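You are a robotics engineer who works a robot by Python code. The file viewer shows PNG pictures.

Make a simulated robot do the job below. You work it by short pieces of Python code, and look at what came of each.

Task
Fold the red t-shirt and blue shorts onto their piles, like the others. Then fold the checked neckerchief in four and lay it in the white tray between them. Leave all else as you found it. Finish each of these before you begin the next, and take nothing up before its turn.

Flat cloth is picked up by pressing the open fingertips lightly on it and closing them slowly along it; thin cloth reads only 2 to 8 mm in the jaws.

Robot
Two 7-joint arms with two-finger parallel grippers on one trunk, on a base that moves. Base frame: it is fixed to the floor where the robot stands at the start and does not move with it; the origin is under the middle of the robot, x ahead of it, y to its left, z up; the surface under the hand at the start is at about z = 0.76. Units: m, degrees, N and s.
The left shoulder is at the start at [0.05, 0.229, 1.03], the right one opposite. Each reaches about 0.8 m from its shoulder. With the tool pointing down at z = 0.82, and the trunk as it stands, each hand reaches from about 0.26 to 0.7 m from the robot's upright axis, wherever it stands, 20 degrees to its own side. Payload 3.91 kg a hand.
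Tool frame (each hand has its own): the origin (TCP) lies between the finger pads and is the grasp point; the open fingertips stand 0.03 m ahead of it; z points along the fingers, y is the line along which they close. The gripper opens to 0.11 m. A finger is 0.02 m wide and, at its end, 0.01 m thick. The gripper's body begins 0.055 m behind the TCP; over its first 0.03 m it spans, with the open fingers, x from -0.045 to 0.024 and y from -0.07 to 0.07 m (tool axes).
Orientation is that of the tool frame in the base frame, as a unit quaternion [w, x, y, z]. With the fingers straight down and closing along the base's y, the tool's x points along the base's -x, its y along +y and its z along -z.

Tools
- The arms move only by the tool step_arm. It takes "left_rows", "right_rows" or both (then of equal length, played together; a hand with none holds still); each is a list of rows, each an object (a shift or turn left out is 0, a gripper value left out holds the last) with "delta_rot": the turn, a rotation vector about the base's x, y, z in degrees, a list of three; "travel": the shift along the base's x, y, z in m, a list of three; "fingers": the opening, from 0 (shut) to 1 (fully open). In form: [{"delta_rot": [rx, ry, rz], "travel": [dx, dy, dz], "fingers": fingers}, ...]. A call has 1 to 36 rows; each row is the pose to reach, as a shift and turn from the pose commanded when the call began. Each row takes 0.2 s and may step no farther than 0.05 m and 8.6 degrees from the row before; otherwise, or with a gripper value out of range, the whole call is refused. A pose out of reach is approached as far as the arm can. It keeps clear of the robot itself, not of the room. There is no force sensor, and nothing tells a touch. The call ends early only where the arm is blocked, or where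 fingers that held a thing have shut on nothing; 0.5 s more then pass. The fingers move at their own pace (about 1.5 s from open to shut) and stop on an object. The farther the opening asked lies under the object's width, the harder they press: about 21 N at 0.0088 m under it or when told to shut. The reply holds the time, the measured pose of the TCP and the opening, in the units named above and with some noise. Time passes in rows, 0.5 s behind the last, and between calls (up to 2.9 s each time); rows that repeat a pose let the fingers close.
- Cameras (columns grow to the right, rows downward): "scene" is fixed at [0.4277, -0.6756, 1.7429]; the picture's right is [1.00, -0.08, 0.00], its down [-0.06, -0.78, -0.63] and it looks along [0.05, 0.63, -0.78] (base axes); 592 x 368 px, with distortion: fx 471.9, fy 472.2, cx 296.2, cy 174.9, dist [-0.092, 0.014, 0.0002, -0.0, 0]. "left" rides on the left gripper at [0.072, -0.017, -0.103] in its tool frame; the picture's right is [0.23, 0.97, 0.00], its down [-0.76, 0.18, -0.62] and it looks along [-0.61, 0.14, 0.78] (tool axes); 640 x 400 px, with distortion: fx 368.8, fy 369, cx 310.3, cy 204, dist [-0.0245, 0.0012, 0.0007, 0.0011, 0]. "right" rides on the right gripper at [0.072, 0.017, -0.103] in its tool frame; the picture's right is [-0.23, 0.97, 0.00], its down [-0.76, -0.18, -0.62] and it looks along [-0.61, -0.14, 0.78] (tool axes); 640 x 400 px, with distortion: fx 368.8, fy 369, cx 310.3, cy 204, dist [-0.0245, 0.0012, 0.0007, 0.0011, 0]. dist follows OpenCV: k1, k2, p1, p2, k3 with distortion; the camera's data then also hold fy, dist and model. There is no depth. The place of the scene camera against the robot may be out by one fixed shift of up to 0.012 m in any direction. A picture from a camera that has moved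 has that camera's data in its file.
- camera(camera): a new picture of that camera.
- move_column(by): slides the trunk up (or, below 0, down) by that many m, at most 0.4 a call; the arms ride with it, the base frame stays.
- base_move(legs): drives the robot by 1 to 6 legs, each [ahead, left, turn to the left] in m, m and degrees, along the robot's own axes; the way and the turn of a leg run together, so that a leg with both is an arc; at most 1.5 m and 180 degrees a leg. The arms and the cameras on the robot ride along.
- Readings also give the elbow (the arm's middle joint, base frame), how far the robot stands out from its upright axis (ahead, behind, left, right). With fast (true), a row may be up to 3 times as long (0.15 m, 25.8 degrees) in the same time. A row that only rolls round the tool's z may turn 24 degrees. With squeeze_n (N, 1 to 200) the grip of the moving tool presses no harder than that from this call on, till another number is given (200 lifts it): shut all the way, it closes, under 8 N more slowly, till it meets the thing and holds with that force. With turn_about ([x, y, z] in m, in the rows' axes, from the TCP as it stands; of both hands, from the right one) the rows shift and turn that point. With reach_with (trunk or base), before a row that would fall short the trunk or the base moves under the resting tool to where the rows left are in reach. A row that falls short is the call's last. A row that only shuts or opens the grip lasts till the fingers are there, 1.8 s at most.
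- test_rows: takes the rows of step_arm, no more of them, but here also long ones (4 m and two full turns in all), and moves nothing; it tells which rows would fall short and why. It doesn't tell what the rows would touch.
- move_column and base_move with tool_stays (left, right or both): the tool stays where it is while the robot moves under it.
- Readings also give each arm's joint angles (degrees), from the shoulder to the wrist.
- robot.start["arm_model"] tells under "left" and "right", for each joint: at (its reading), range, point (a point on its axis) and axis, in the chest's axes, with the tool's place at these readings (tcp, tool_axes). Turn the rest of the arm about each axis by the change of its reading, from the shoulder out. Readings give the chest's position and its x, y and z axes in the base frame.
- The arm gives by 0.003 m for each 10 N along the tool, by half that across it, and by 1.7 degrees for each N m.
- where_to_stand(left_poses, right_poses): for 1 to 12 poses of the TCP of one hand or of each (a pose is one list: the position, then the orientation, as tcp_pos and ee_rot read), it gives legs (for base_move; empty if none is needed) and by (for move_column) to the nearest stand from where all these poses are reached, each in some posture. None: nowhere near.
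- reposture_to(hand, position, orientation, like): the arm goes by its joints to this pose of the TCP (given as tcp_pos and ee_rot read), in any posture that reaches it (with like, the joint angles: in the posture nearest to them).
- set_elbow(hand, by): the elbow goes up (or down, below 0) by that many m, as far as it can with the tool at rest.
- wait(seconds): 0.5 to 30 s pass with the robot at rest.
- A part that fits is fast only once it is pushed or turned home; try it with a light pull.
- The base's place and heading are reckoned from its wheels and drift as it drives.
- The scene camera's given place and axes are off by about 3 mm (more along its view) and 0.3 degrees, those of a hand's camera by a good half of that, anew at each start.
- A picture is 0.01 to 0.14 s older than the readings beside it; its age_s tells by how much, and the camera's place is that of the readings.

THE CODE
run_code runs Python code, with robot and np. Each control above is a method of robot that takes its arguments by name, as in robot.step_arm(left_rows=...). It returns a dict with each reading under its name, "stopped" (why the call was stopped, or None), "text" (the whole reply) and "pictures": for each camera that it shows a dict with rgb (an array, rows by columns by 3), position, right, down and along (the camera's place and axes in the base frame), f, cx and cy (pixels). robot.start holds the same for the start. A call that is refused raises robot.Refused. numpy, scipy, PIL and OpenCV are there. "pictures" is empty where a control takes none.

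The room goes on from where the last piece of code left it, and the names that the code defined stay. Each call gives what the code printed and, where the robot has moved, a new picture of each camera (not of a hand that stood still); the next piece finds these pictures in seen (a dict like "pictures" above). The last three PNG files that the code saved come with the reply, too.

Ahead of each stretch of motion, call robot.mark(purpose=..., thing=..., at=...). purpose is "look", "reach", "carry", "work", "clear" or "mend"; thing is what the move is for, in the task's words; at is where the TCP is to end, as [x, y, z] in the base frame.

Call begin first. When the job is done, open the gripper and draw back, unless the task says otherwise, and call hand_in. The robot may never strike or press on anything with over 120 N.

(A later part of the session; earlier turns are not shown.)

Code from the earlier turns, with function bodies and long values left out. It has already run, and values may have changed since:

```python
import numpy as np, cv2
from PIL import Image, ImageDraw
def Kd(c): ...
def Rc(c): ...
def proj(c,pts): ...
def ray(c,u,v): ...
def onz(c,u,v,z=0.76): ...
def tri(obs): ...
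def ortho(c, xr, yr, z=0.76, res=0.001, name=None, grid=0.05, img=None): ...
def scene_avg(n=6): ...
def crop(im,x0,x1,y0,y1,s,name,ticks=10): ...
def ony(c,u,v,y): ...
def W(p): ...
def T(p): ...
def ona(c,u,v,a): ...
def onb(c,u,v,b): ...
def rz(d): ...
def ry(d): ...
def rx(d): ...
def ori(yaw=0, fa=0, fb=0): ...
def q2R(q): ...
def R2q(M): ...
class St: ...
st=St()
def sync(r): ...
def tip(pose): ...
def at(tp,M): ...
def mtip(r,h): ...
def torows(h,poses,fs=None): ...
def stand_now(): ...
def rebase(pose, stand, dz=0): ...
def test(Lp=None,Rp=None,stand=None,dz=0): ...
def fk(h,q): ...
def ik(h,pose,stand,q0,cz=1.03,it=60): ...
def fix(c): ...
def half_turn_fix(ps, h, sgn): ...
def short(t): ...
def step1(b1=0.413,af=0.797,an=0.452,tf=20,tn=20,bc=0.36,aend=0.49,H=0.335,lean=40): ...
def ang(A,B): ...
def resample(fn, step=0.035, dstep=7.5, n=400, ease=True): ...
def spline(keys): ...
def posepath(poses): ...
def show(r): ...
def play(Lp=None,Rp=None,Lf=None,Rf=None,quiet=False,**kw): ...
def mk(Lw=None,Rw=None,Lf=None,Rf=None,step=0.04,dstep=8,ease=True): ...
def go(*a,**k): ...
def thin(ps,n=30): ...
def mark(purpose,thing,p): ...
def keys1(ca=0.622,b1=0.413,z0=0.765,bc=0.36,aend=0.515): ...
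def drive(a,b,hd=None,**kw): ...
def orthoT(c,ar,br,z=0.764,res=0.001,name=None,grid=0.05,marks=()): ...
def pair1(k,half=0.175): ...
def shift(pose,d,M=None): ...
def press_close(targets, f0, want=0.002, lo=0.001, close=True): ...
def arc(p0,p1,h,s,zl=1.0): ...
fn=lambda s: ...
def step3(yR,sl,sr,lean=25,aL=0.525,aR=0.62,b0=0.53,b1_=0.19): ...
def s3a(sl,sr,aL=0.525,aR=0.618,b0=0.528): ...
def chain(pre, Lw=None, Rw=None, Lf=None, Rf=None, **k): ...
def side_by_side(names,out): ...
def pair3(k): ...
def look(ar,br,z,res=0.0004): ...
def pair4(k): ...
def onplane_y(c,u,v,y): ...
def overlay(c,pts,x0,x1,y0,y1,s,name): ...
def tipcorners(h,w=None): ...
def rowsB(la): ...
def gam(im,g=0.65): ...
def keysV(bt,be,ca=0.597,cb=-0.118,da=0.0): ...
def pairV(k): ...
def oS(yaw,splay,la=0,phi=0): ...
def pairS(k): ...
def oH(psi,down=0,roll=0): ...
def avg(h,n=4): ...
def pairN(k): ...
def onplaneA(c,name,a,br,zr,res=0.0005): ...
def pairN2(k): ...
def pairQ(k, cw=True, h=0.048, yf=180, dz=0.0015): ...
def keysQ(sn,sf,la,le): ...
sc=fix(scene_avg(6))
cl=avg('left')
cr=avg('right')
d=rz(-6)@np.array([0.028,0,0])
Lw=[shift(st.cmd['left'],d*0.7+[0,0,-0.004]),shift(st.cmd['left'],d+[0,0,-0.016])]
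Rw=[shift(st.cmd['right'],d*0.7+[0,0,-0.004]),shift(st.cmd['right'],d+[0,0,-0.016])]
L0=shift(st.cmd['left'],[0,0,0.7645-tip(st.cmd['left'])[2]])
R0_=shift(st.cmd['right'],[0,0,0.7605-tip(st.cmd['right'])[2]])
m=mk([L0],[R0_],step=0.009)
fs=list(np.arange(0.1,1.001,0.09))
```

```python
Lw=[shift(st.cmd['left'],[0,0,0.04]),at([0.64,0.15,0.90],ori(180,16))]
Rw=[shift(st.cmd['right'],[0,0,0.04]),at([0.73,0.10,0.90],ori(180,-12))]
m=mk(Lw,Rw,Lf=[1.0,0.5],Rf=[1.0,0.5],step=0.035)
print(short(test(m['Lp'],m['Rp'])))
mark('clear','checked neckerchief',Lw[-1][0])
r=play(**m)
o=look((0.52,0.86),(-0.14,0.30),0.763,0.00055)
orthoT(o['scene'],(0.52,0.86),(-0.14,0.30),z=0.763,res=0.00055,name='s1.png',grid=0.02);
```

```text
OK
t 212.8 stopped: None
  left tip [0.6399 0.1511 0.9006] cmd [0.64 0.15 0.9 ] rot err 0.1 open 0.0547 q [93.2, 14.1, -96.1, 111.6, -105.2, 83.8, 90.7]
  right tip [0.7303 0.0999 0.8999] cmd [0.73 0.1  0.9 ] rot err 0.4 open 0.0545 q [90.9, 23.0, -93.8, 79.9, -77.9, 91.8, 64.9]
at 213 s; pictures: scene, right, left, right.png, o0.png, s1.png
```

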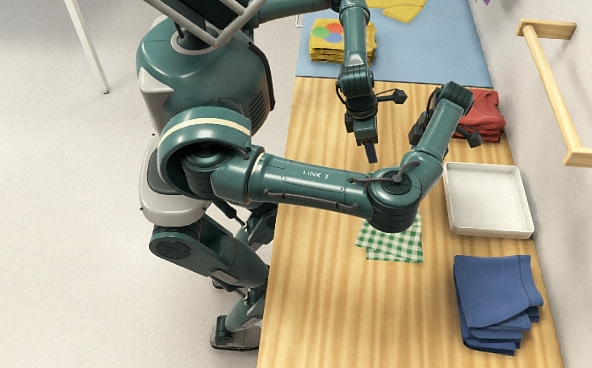

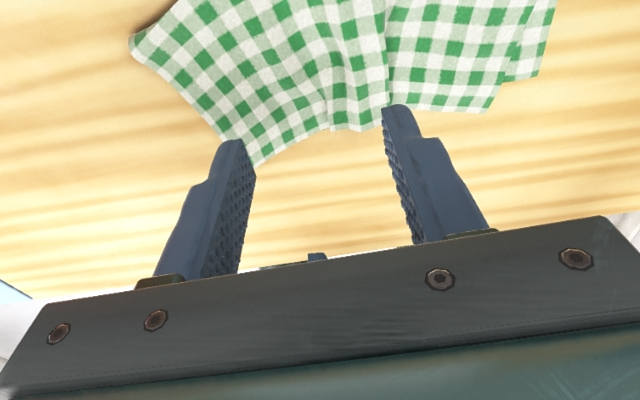

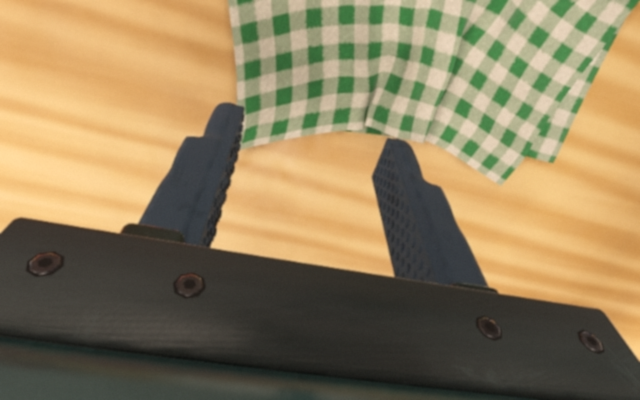

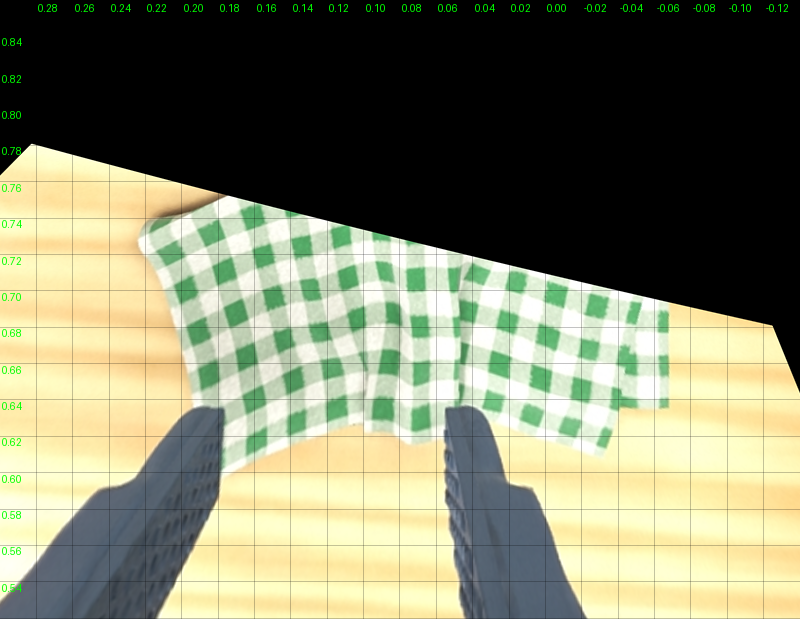

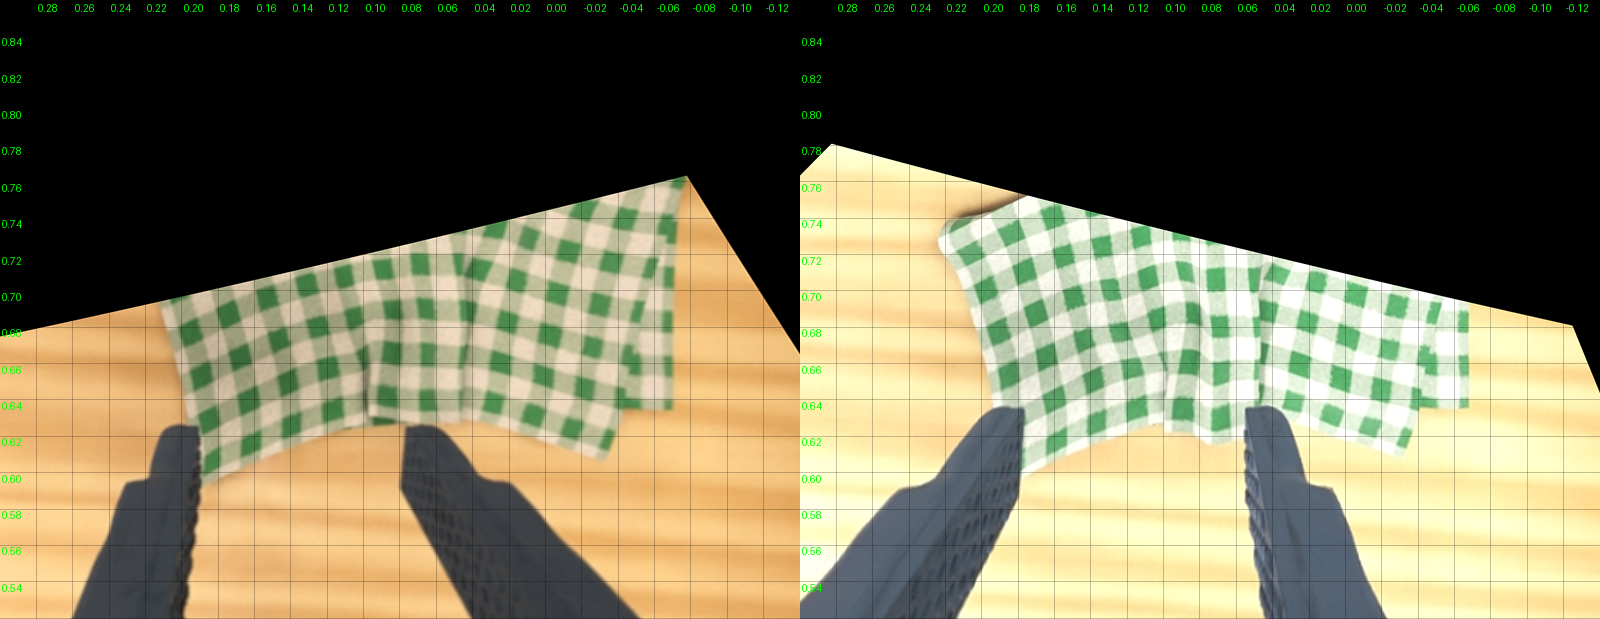

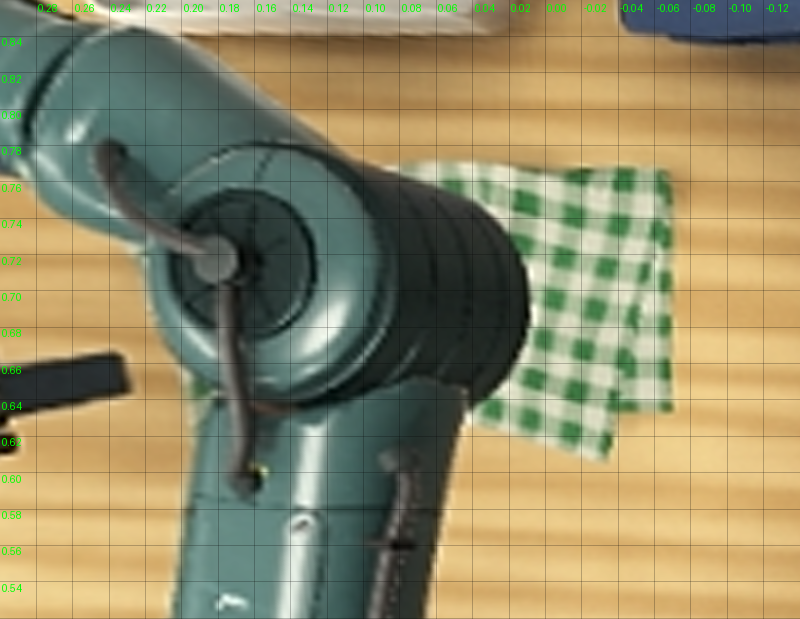

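```python
import linecache
ks=[k for k in linecache.cache if not k.endswith('.py') or 'piece' in k or 'code' in k]
print(len(ks),ks[-20:])
```

```text
89 ['code69', 'code70', 'code71', 'code72', 'code73', 'code74', 'code75', 'code76', 'code77', 'code78', 'code79', 'code80', 'code81', 'code82', 'code83', 'code84', 'code85', 'code86', 'code87', 'code88']
at 213 s; pictures: none, as the robot has not moved
```

```python
cl=avg('left');cr=avg('right')
crop(cl['rgb'],215,335,60,170,7,'/tmp/a.png');crop(cl['rgb'],450,570,90,200,7,'/tmp/b.png');side_by_side(['/tmp/a.png','/tmp/b.png'],'c0.png')
crop(cr['rgb'],110,330,10,180,4,'/tmp/a.png');crop(cr['rgb'],380,600,10,180,4,'/tmp/b.png');side_by_side(['/tmp/a.png','/tmp/b.png'],'c1.png')
for n,c,u,v in [('Lcorner l',cl,243,149),('Rcorner l',cl,502,183),('Rbot l',cl,553,163),('Rcorner r',cr,486,113),('Rbot r',cr,537,77),('Lcorner r',cr,255,166)]:
    print(n,T(onz(c,u,v,0.763)).round(4))
```

```text
Lcorner l [0.5935 0.1866 0.763 ]
Rcorner l [ 0.6087 -0.0331  0.763 ]
Rbot l [ 0.6346 -0.0701  0.763 ]
Rcorner r [ 0.6082 -0.0324  0.763 ]
Rbot r [ 0.6345 -0.068   0.763 ]
Lcorner r [0.6005 0.1763 0.763 ]
at 213 s; pictures: a.png, b.png, c1.png
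```

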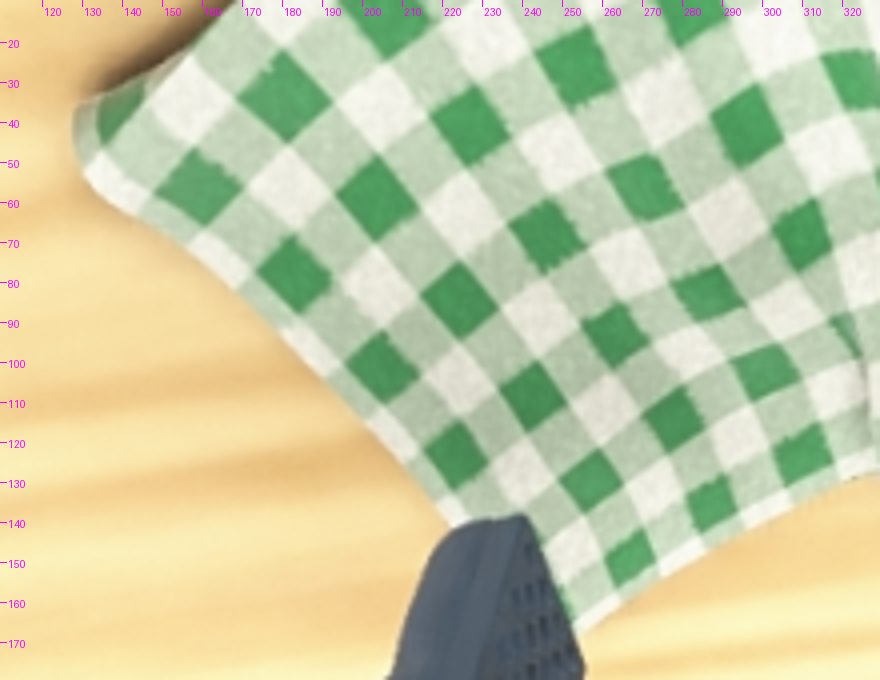

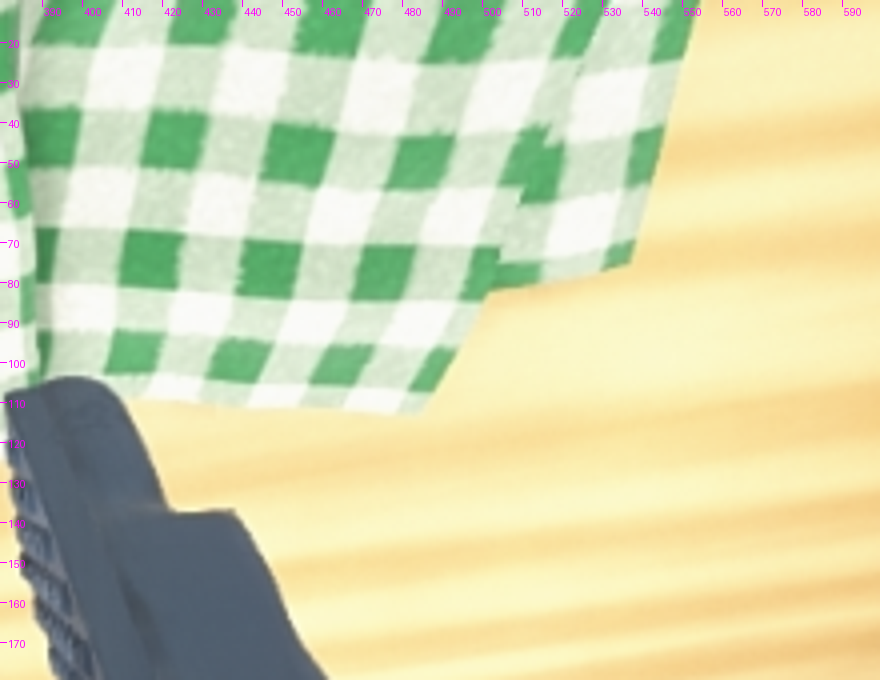

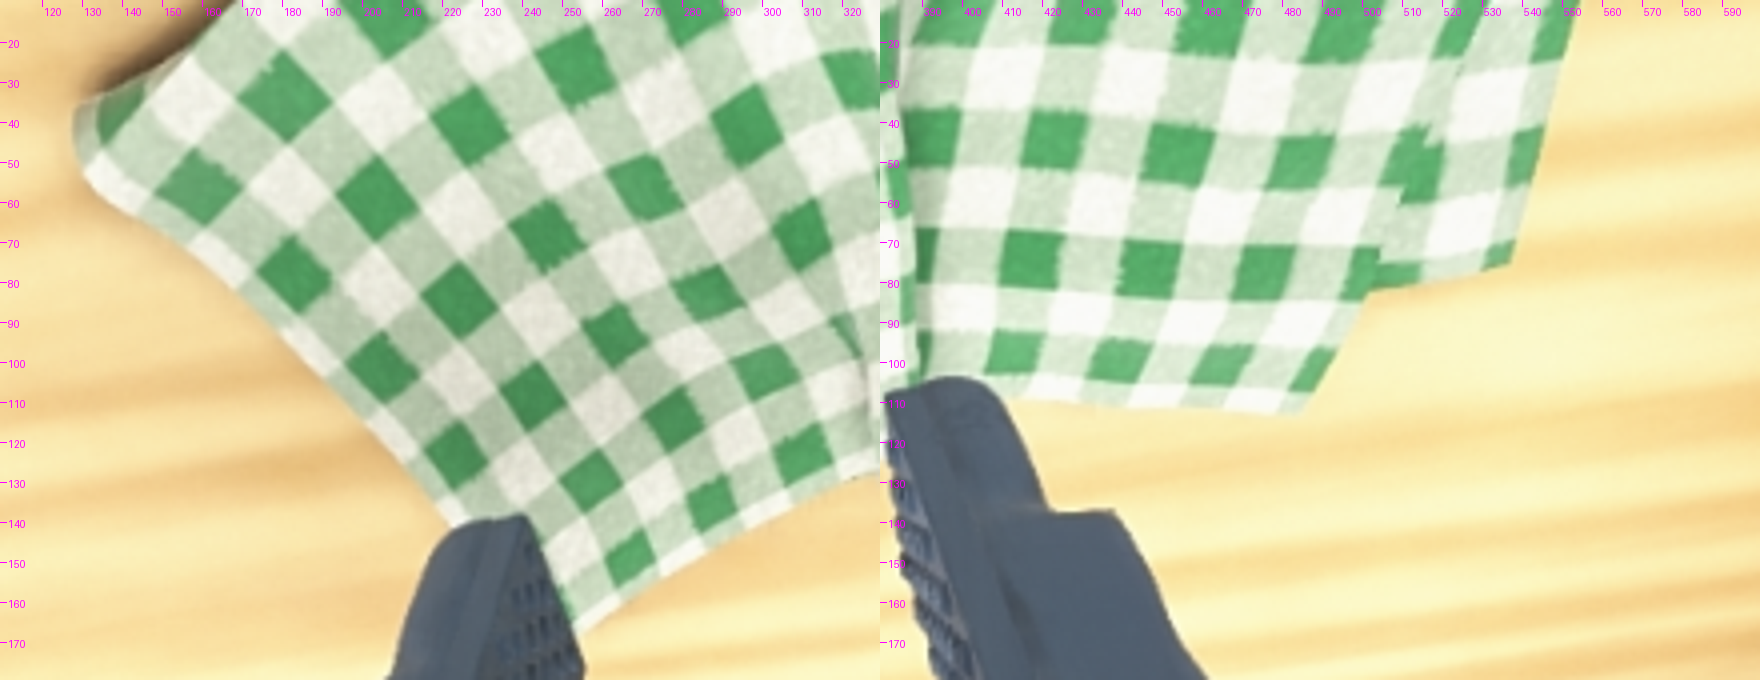

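```python
def cornerpose(C,phi,side,z,sp=10,inw=0.02,dep=0.0115):
    u=rz(phi)@np.array([1,0,0]);v=rz(phi)@np.array([0,-side,0])
    p=np.array([C[0],C[1],z])+inw*v+dep*u
    return at(p,oS(90 if side>0 else 270,-side*sp,0,phi))
gL=cornerpose((0.5935,0.1866),17,1,0.7625);gR=cornerpose((0.6085,-0.0328),-15,-1,0.760)
print(tip(gL),tip(gR))
def pairF(k,da=0.0):
    a,z,half,bc_,sp,la,ph=k
    return at([a+da,bc_+half,z+0.0013],oS(90,-sp,la,ph)),at([a-da,bc_-half,z-0.0013],oS(270,sp,la,-ph))
hL=shift(gL,[0,0,0.035]);hR=shift(gR,[0,0,0.035])
Lw=[at([0.625,0.175,0.865],oS(150,-5,8,6)),hL];Rw=[at([0.68,0.015,0.865],oS(222,6,-5,-6)),hR]
mA=mk(Lw,Rw,0.30,0.30,step=0.035)
print(len(mA['Lp']),short(test(mA['Lp'],mA['Rp'])))
for la in (30,45,60):
  K=[(0.617,0.762,0.093,0.077,10,0,16),(0.62,0.82,0.112,0.085,10,la*.2,5),(0.62,0.90,0.124,0.10,10,la*.5,0),(0.59,1.0,0.125,0.115,10,la*.9,0),(0.55,1.07,0.125,0.12,10,la,0),(0.55,1.025,0.125,0.12,10,la,0),(0.65,0.962,0.125,0.12,10,la*.8,0),(0.75,0.885,0.125,0.12,10,30,0),(0.775,0.85,0.125,0.12,10,25,0),(0.70,0.825,0.125,0.12,10,25,0),(0.60,0.772,0.125,0.12,10,30,0)]
  P=[pairF(k) for k in K]
  print(la,short(test(thin(mA['Lp'],5)+[p[0] for p in P],thin(mA['Rp'],5)+[p[1] for p in P])))
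```

```text
[0.61034494 0.17083618 0.7625    ] [ 0.62478453 -0.0164579   0.76      ]
12 OK
30 left hand would fall short: row 11 (row 11: joint 4 at its end ; short by 0.033 m and 0.0 degrees | right hand would fall short: row 9, 10, 11, 12 (row 9: joint 4 at its end ; short by 0.082 m and 10.0 degrees
45 left hand would fall short: row 9, 10, 11, 12 (row 9: joint 4 at its end ; short by 0.029 m and 5.0 degrees | right hand would fall short: row 8, 9, 10, 11, 12 (row 8: joint 4 at its end ; short by 0.014 m and 3.0 degrees
60 left hand would fall short: row 9, 10, 11, 12 (row 9: joint 4 at its end ; short by 0.062 m and 16.0 degrees | right hand would fall short: row 8, 9, 10, 11, 12, 13 (row 8: joint 4 at its end ; short by 0.035 m and 9.0 degrees
at 213 s; pictures: scene
```

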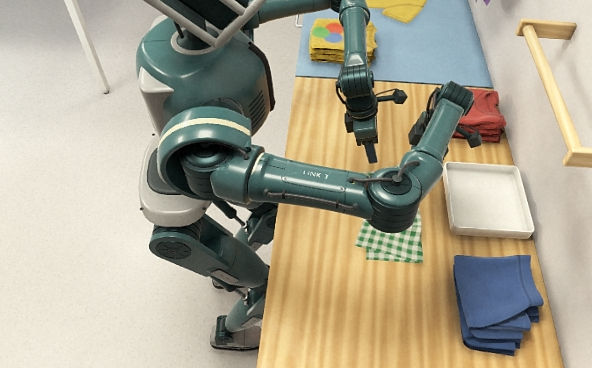

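```python
for la,sp,a0 in ((0,10,0.55),(0,10,0.57),(-10,10,0.55),(0,20,0.55),(0,30,0.55),(10,20,0.57)):
  K=[(0.617,0.762,0.093,0.077,10,0,16),(0.62,0.82,0.112,0.085,10,la*.2,5),(0.62,0.90,0.124,0.10,(10+sp)/2,la*.5,0),(0.60,1.0,0.125,0.115,sp,la*.9,0),(a0,1.07,0.125,0.12,sp,la,0),(a0,1.025,0.125,0.12,sp,la,0),(0.65,0.962,0.125,0.12,sp,la*.8,0),(0.75,0.885,0.125,0.12,(10+sp)/2,10,0),(0.775,0.85,0.125,0.12,10,15,0),(0.70,0.825,0.125,0.12,10,20,0),(0.60,0.772,0.125,0.12,10,25,0)]
  P=[pairF(k) for k in K]
  print(la,sp,a0,short(test(thin(mA['Lp'],5)+[p[0] for p in P],thin(mA['Rp'],5)+[p[1] for p in P])))
```

```text
0 10 0.55 OK
0 10 0.57 OK
-10 10 0.55 OK
0 20 0.55 OK
0 30 0.55 OK
10 20 0.57 OK
at 213 s; pictures: scene
```

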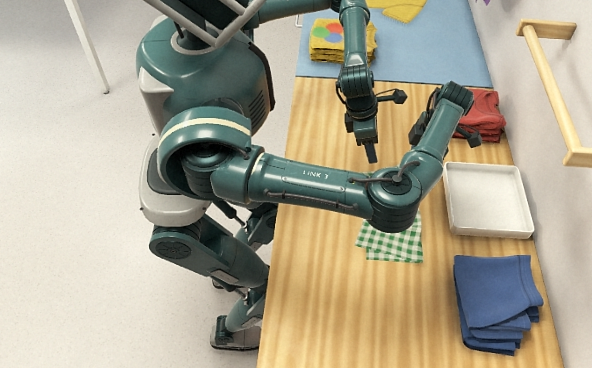

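```python
mark('mend','checked neckerchief',gR[0])
r=play(**mA)
V={h:avg(h) for h in('left','right')}
orthoT(V['left'],(0.56,0.70),(0.10,0.24),z=0.763,name='/tmp/a.png',res=0.0002,grid=0.01,marks=[tip(gL)+s*0.0165*gL[1][:,1]+t*0.01*gL[1][:,0] for s in(-1,1) for t in(-1,1)])
orthoT(V['right'],(0.56,0.70),(-0.085,0.055),z=0.761,name='/tmp/b.png',res=0.0002,grid=0.01,marks=[tip(gR)+s*0.0165*gR[1][:,1]+t*0.01*gR[1][:,0] for s in(-1,1) for t in(-1,1)])
side_by_side(['/tmp/a.png','/tmp/b.png'],'o0.png')
```

```text
t 215.8 stopped: None
  left tip [0.61   0.1719 0.7975] cmd [0.6103 0.1708 0.7975] rot err 0.2 open 0.0317 q [83.9, 22.4, -105.2, 109.5, -103.1, 65.7, 8.6]
  right tip [ 0.6244 -0.0158  0.7949] cmd [ 0.6248 -0.0165  0.795 ] rot err 0.3 open 0.0345 q [78.2, 58.9, -101.5, 125.2, -108.4, 66.2, 2.4]
at 216 s; pictures: scene, right, left, a.png, b.png, o0.png
```

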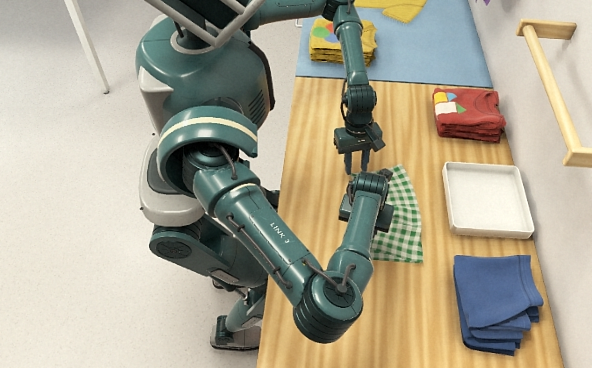

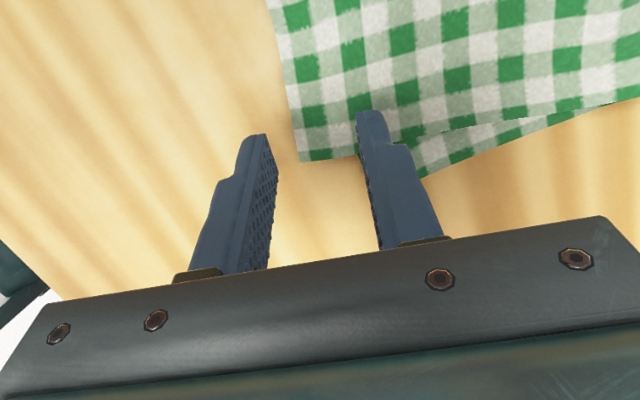

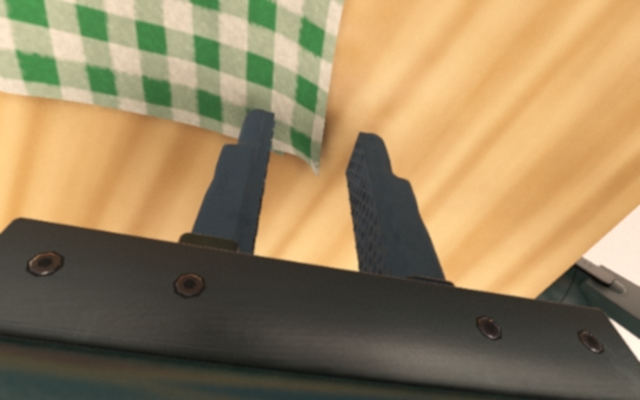

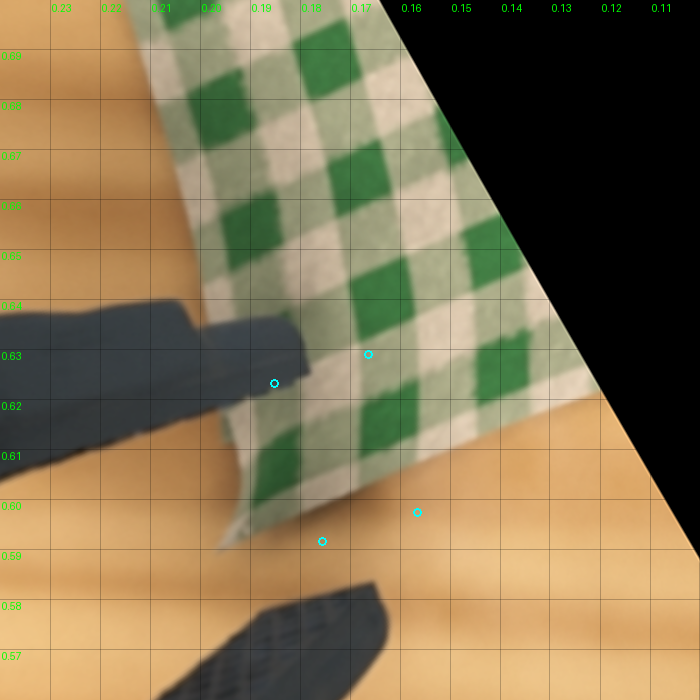

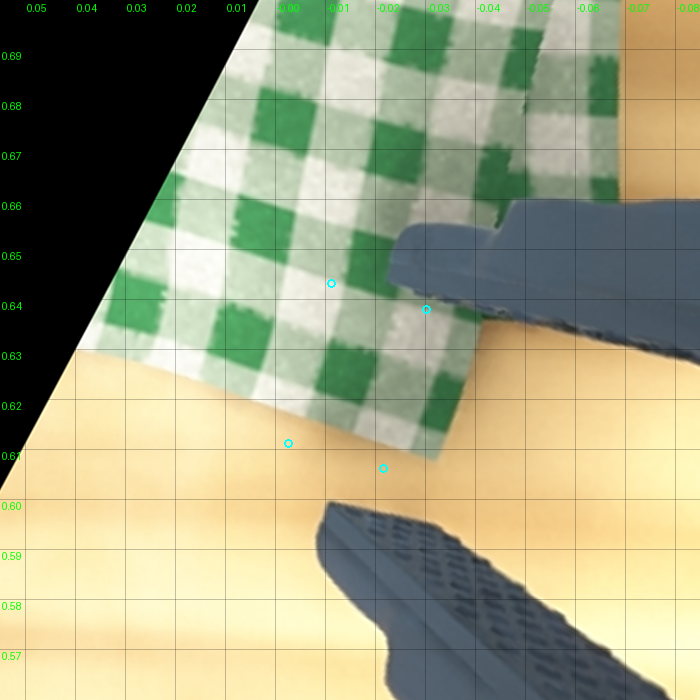

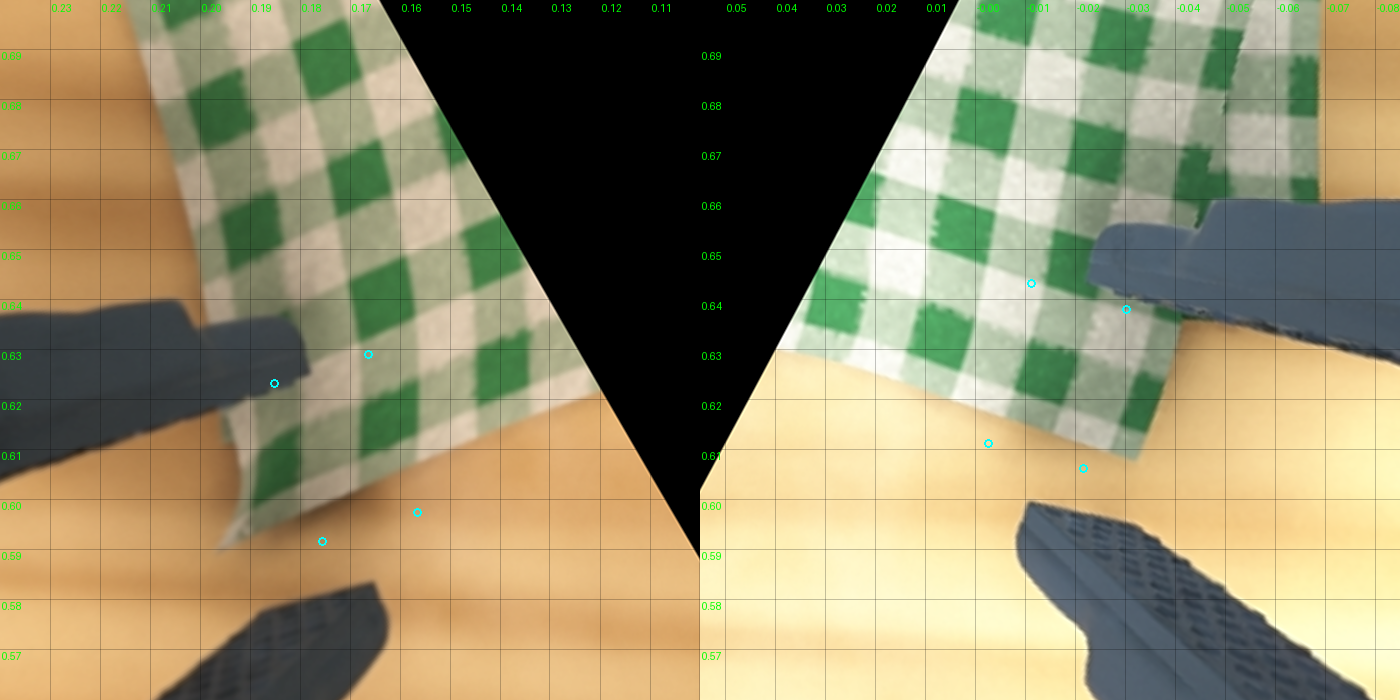

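```python
gL=cornerpose((0.5935,0.1866),17,1,0.7625,dep=0.0065);gR=cornerpose((0.6085,-0.0328),-15,-1,0.760,dep=0.009)
mark('mend','checked neckerchief',gR[0])
r=press_close({'left':gL,'right':gR},0.30,want=0.0015)
V={h:avg(h) for h in('left','right')}
crop(V['left']['rgb'],200,420,40,220,4,'/tmp/a.png');crop(V['right']['rgb'],200,420,40,220,4,'/tmp/b.png');side_by_side(['/tmp/a.png','/tmp/b.png'],'c0.png')
```

```text
t 216.8 stopped: None
  left tip [0.6058 0.1698 0.7654] cmd [0.6056 0.1694 0.7625] rot err 0.5 open 0.032 q [80.3, 21.5, -107.5, 107.8, -107.8, 63.2, 9.7]
  right tip [ 0.6226 -0.0153  0.7618] cmd [ 0.6224 -0.0158  0.76  ] rot err 0.2 open 0.0345 q [73.8, 57.3, -103.2, 122.5, -113.3, 62.8, 3.2]
t 222.8 stopped: None
  left tip [0.6057 0.1695 0.7655] cmd [0.6056 0.1694 0.7639] rot err 0.4 open 0.0016 q [80.3, 21.5, -107.4, 107.7, -107.4, 63.2, 9.5]
  right tip [ 0.6231 -0.0151  0.7619] cmd [ 0.6224 -0.0158  0.7603] rot err 0.3 open 0.0 q [73.8, 57.3, -103.1, 122.6, -113.5, 62.9, 3.4]
at 223 s; pictures: scene, right, left, a.png, b.png, c0.png
```

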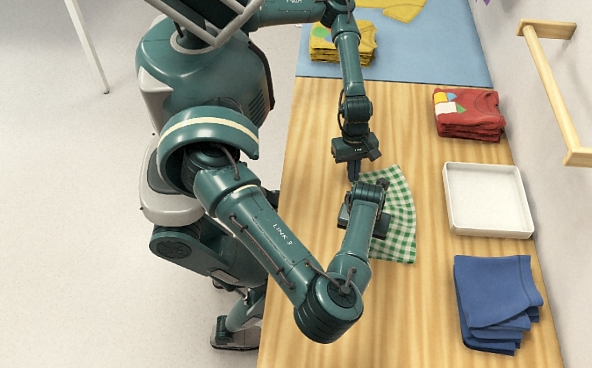

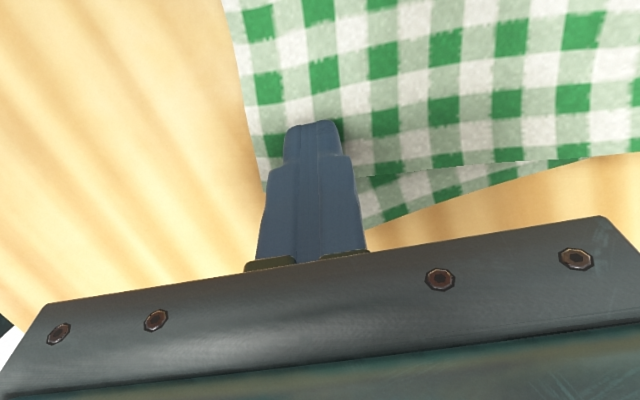

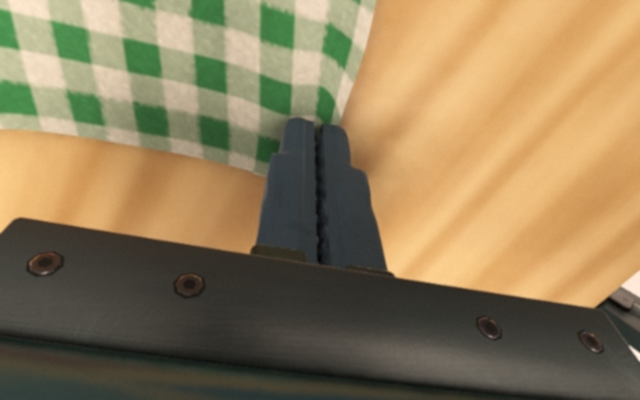

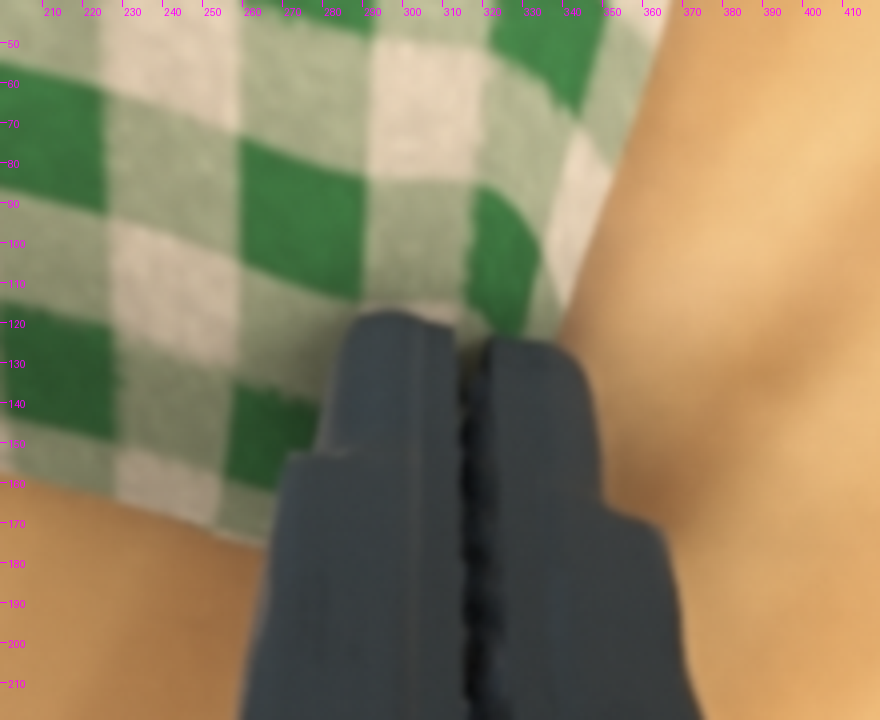

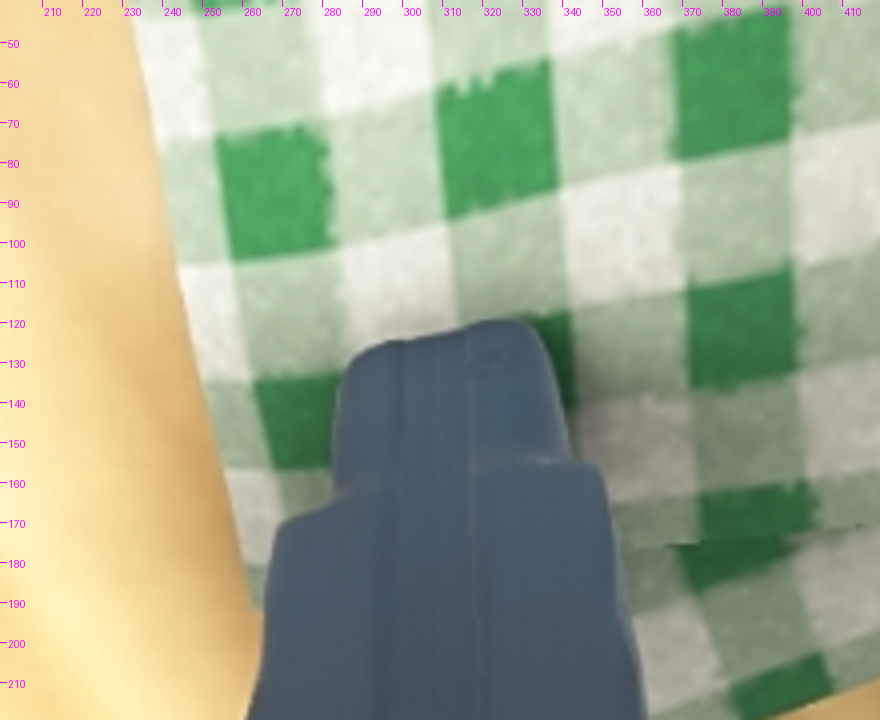

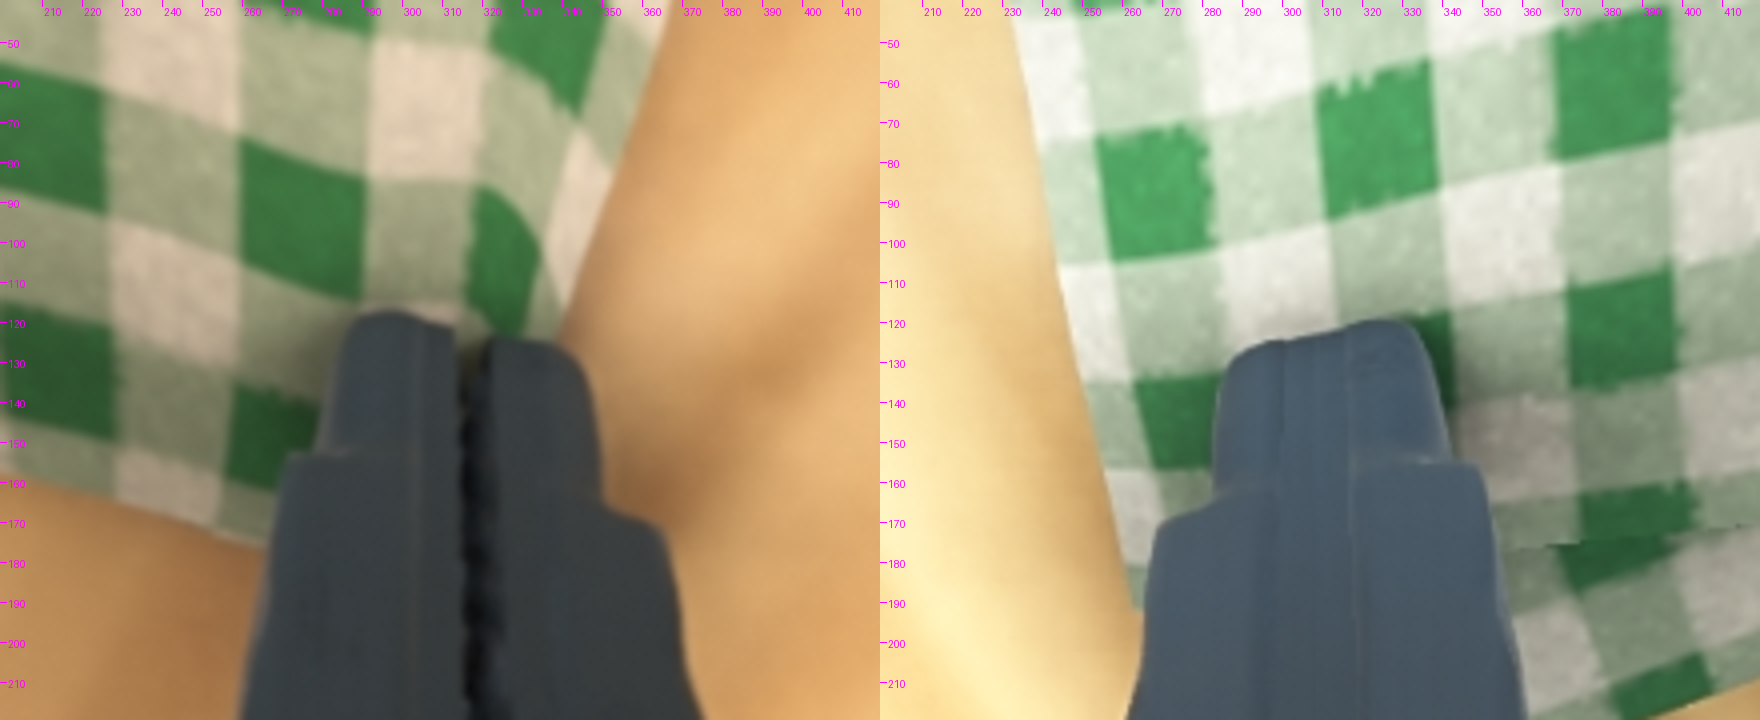

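```python
u=rz(-15)@np.array([1.,0,0]);c0=tip(st.cmd['right']).copy();M=st.cmd['right'][1];M1=oS(270,10,1,-15)
def P(s,z,M=M): p=c0+s*u;p[2]=z;return at(p,M)
Rp=[P(-0.003,0.767),P(-0.013,0.766),P(-0.014,0.7595),P(-0.021,0.7595),P(-0.029,0.7595),P(-0.036,0.7595),P(-0.036,0.768,M1),P(-0.034,0.772,M1)]
Rf=[0.0]*6+[0.0,0.30]
mark('mend','checked neckerchief',Rp[-1][0])
r=play(None,Rp,None,Rf)
V={'right':avg('right')}
g=P(-0.034,0.761,M1)
orthoT(V['right'],(0.54,0.68),(-0.085,0.055),z=0.761,name='o0.png',res=0.0002,grid=0.01,marks=[tip(g)+s*0.0165*g[1][:,1]+t*0.01*g[1][:,0] for s in(-1,1) for t in(-1,1)]);
```

```text
t 225.0 stopped: None
  left tip [0.6057 0.1695 0.7655] cmd [0.6056 0.1694 0.7639] rot err 0.3 open 0.0016 q [80.4, 21.5, -107.3, 107.7, -107.3, 63.3, 9.5]
  right tip [ 0.5893 -0.0068  0.7721] cmd [ 0.5895 -0.007   0.772 ] rot err 0.4 open 0.0329 q [74.5, 57.8, -104.6, 130.1, -117.6, 65.1, 11.0]
at 225 s; pictures: scene, right, o0.png
```

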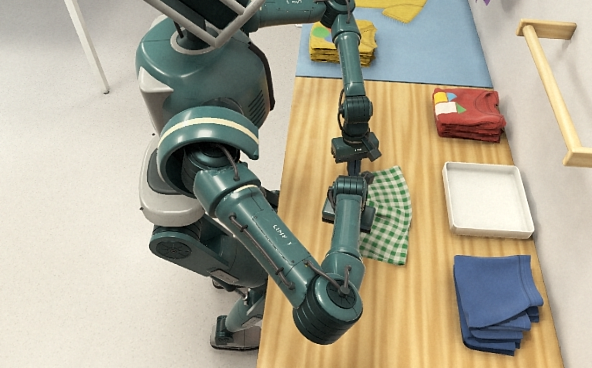

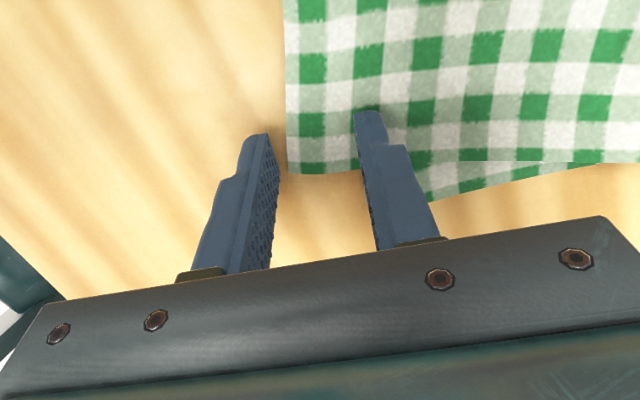

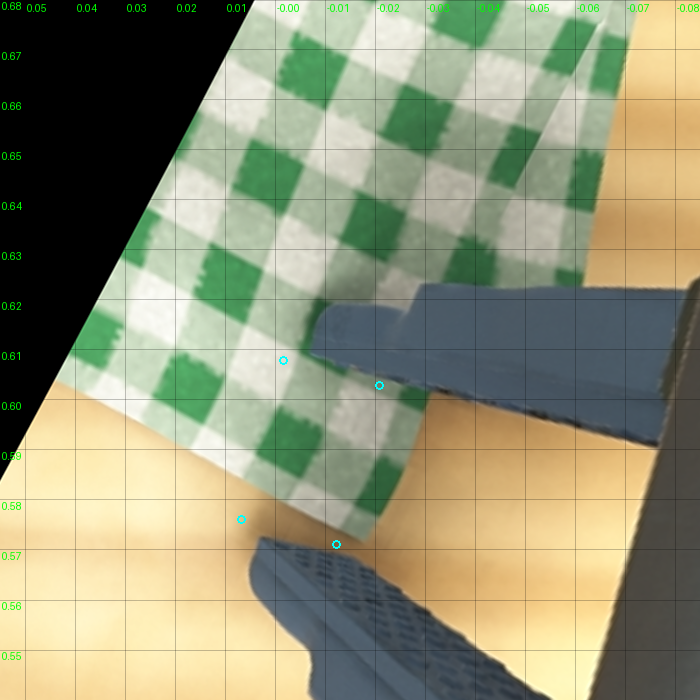

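```python
gR=cornerpose((0.572,-0.018),-25,-1,0.759,dep=0.0105,inw=0.02);gR=at(tip(gR),oS(270,10,1.5,-25))
Rp=[shift(gR,[0,0,0.008],oS(270,10,1.3,-21)),gR]
mark('mend','checked neckerchief',gR[0])
r=play(None,Rp,None,[0.30,0.30])
give=mtip(r,'right')[2]-tip(gR)[2];print(give)
if give>0.0008:
    fs=[0.23,0.16,0.0,0.0]
    r=play(None,[gR]*4,None,fs)
V={'right':avg('right')};crop(V['right']['rgb'],200,420,40,220,4,'c0.png')
```

```text
t 226.1 stopped: None
  left tip [0.6057 0.1696 0.7655] cmd [0.6056 0.1694 0.7639] rot err 0.4 open 0.0016 q [80.4, 21.5, -107.3, 107.7, -107.3, 63.3, 9.5]
  right tip [ 0.5902 -0.0038  0.761 ] cmd [ 0.59   -0.0043  0.759 ] rot err 0.4 open 0.0329 q [71.3, 56.0, -103.9, 130.1, -123.7, 66.7, 24.0]
0.0019641999125471488
t 232.2 stopped: None
  left tip [0.6057 0.1696 0.7655] cmd [0.6056 0.1694 0.7639] rot err 0.2 open 0.0016 q [80.4, 21.5, -107.3, 107.7, -107.3, 63.3, 9.5]
  right tip [ 0.5914 -0.0037  0.7616] cmd [ 0.59   -0.0043  0.759 ] rot err 0.5 open 0.0023 q [71.2, 56.3, -103.7, 130.0, -123.6, 66.4, 24.0]
at 232 s; pictures: scene, right, c0.png
```

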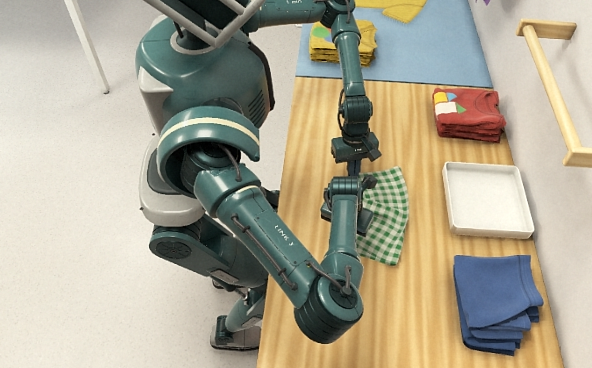

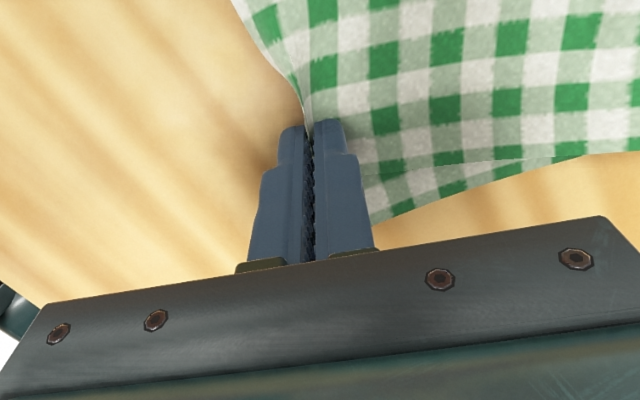

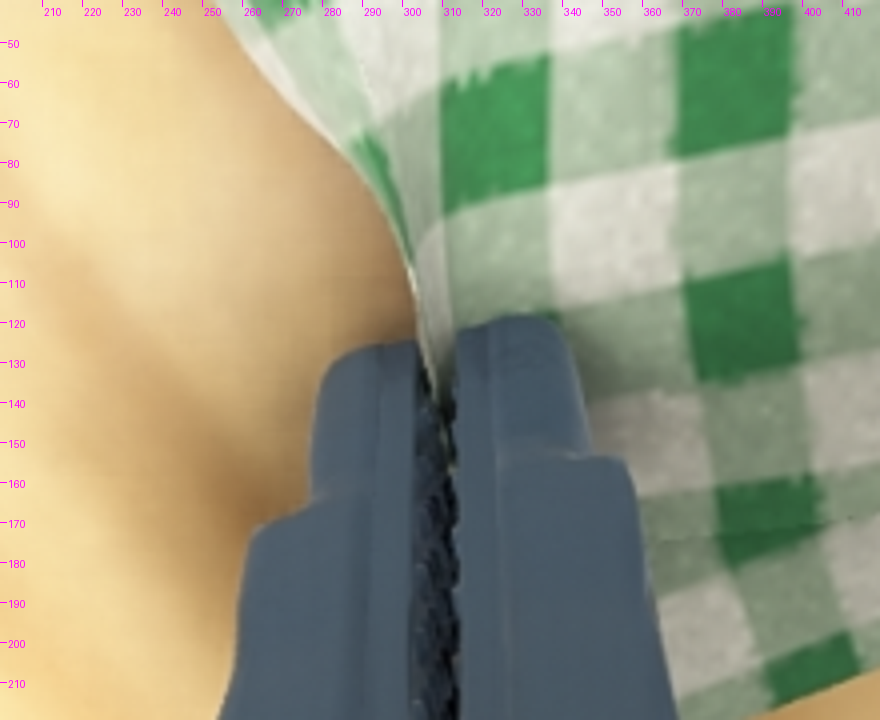

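```python
def pairG(k):
    aL,aR,z,half,bc_,la,pl,pr=k
    return at([aL,bc_+half,z+0.002],oS(90,-10,la,pl)),at([aR,bc_-half,z-0.002],oS(270,10,la,pr))
K1=[(0.6056,0.590,0.7615,0.0868,0.0826,0.7,17,-25),(0.610,0.598,0.80,0.099,0.085,0,11,-16),(0.622,0.616,0.85,0.117,0.09,0,3,-4),(0.625,0.623,0.91,0.123,0.097,0,0,0),(0.61,0.61,0.99,0.124,0.11,0,0,0),(0.575,0.575,1.05,0.124,0.12,0,0,0),(0.555,0.555,1.062,0.124,0.122,0,0,0)]
s1=spline(K1);p1,ss=resample(lambda s:pairG(s1(s)),0.022,7)
t=test([p[0] for p in p1],[p[1] for p in p1]);print(short(t),len(p1))
if t.startswith('every'):
    mark('mend','checked neckerchief',p1[-1][1][0]);r=play([p[0] for p in p1],[p[1] for p in p1])
    S=fix(scene_avg(4));crop(S['rgb'],260,460,60,280,4,'c0.png')
```

```text
OK 17
t 236.2 stopped: None
  left tip [0.5551 0.2464 1.0638] cmd [0.555 0.246 1.064] rot err 0.3 open 0.0016 q [113.5, 40.4, -84.5, 120.5, -61.4, 88.3, -15.1]
  right tip [ 0.555  -0.0018  1.06  ] cmd [ 0.555 -0.002  1.06 ] rot err 0.3 open 0.0023 q [111.7, 58.0, -78.4, 133.0, -60.2, 93.0, -1.8]
at 236 s; pictures: scene, right, left, c0.png
```

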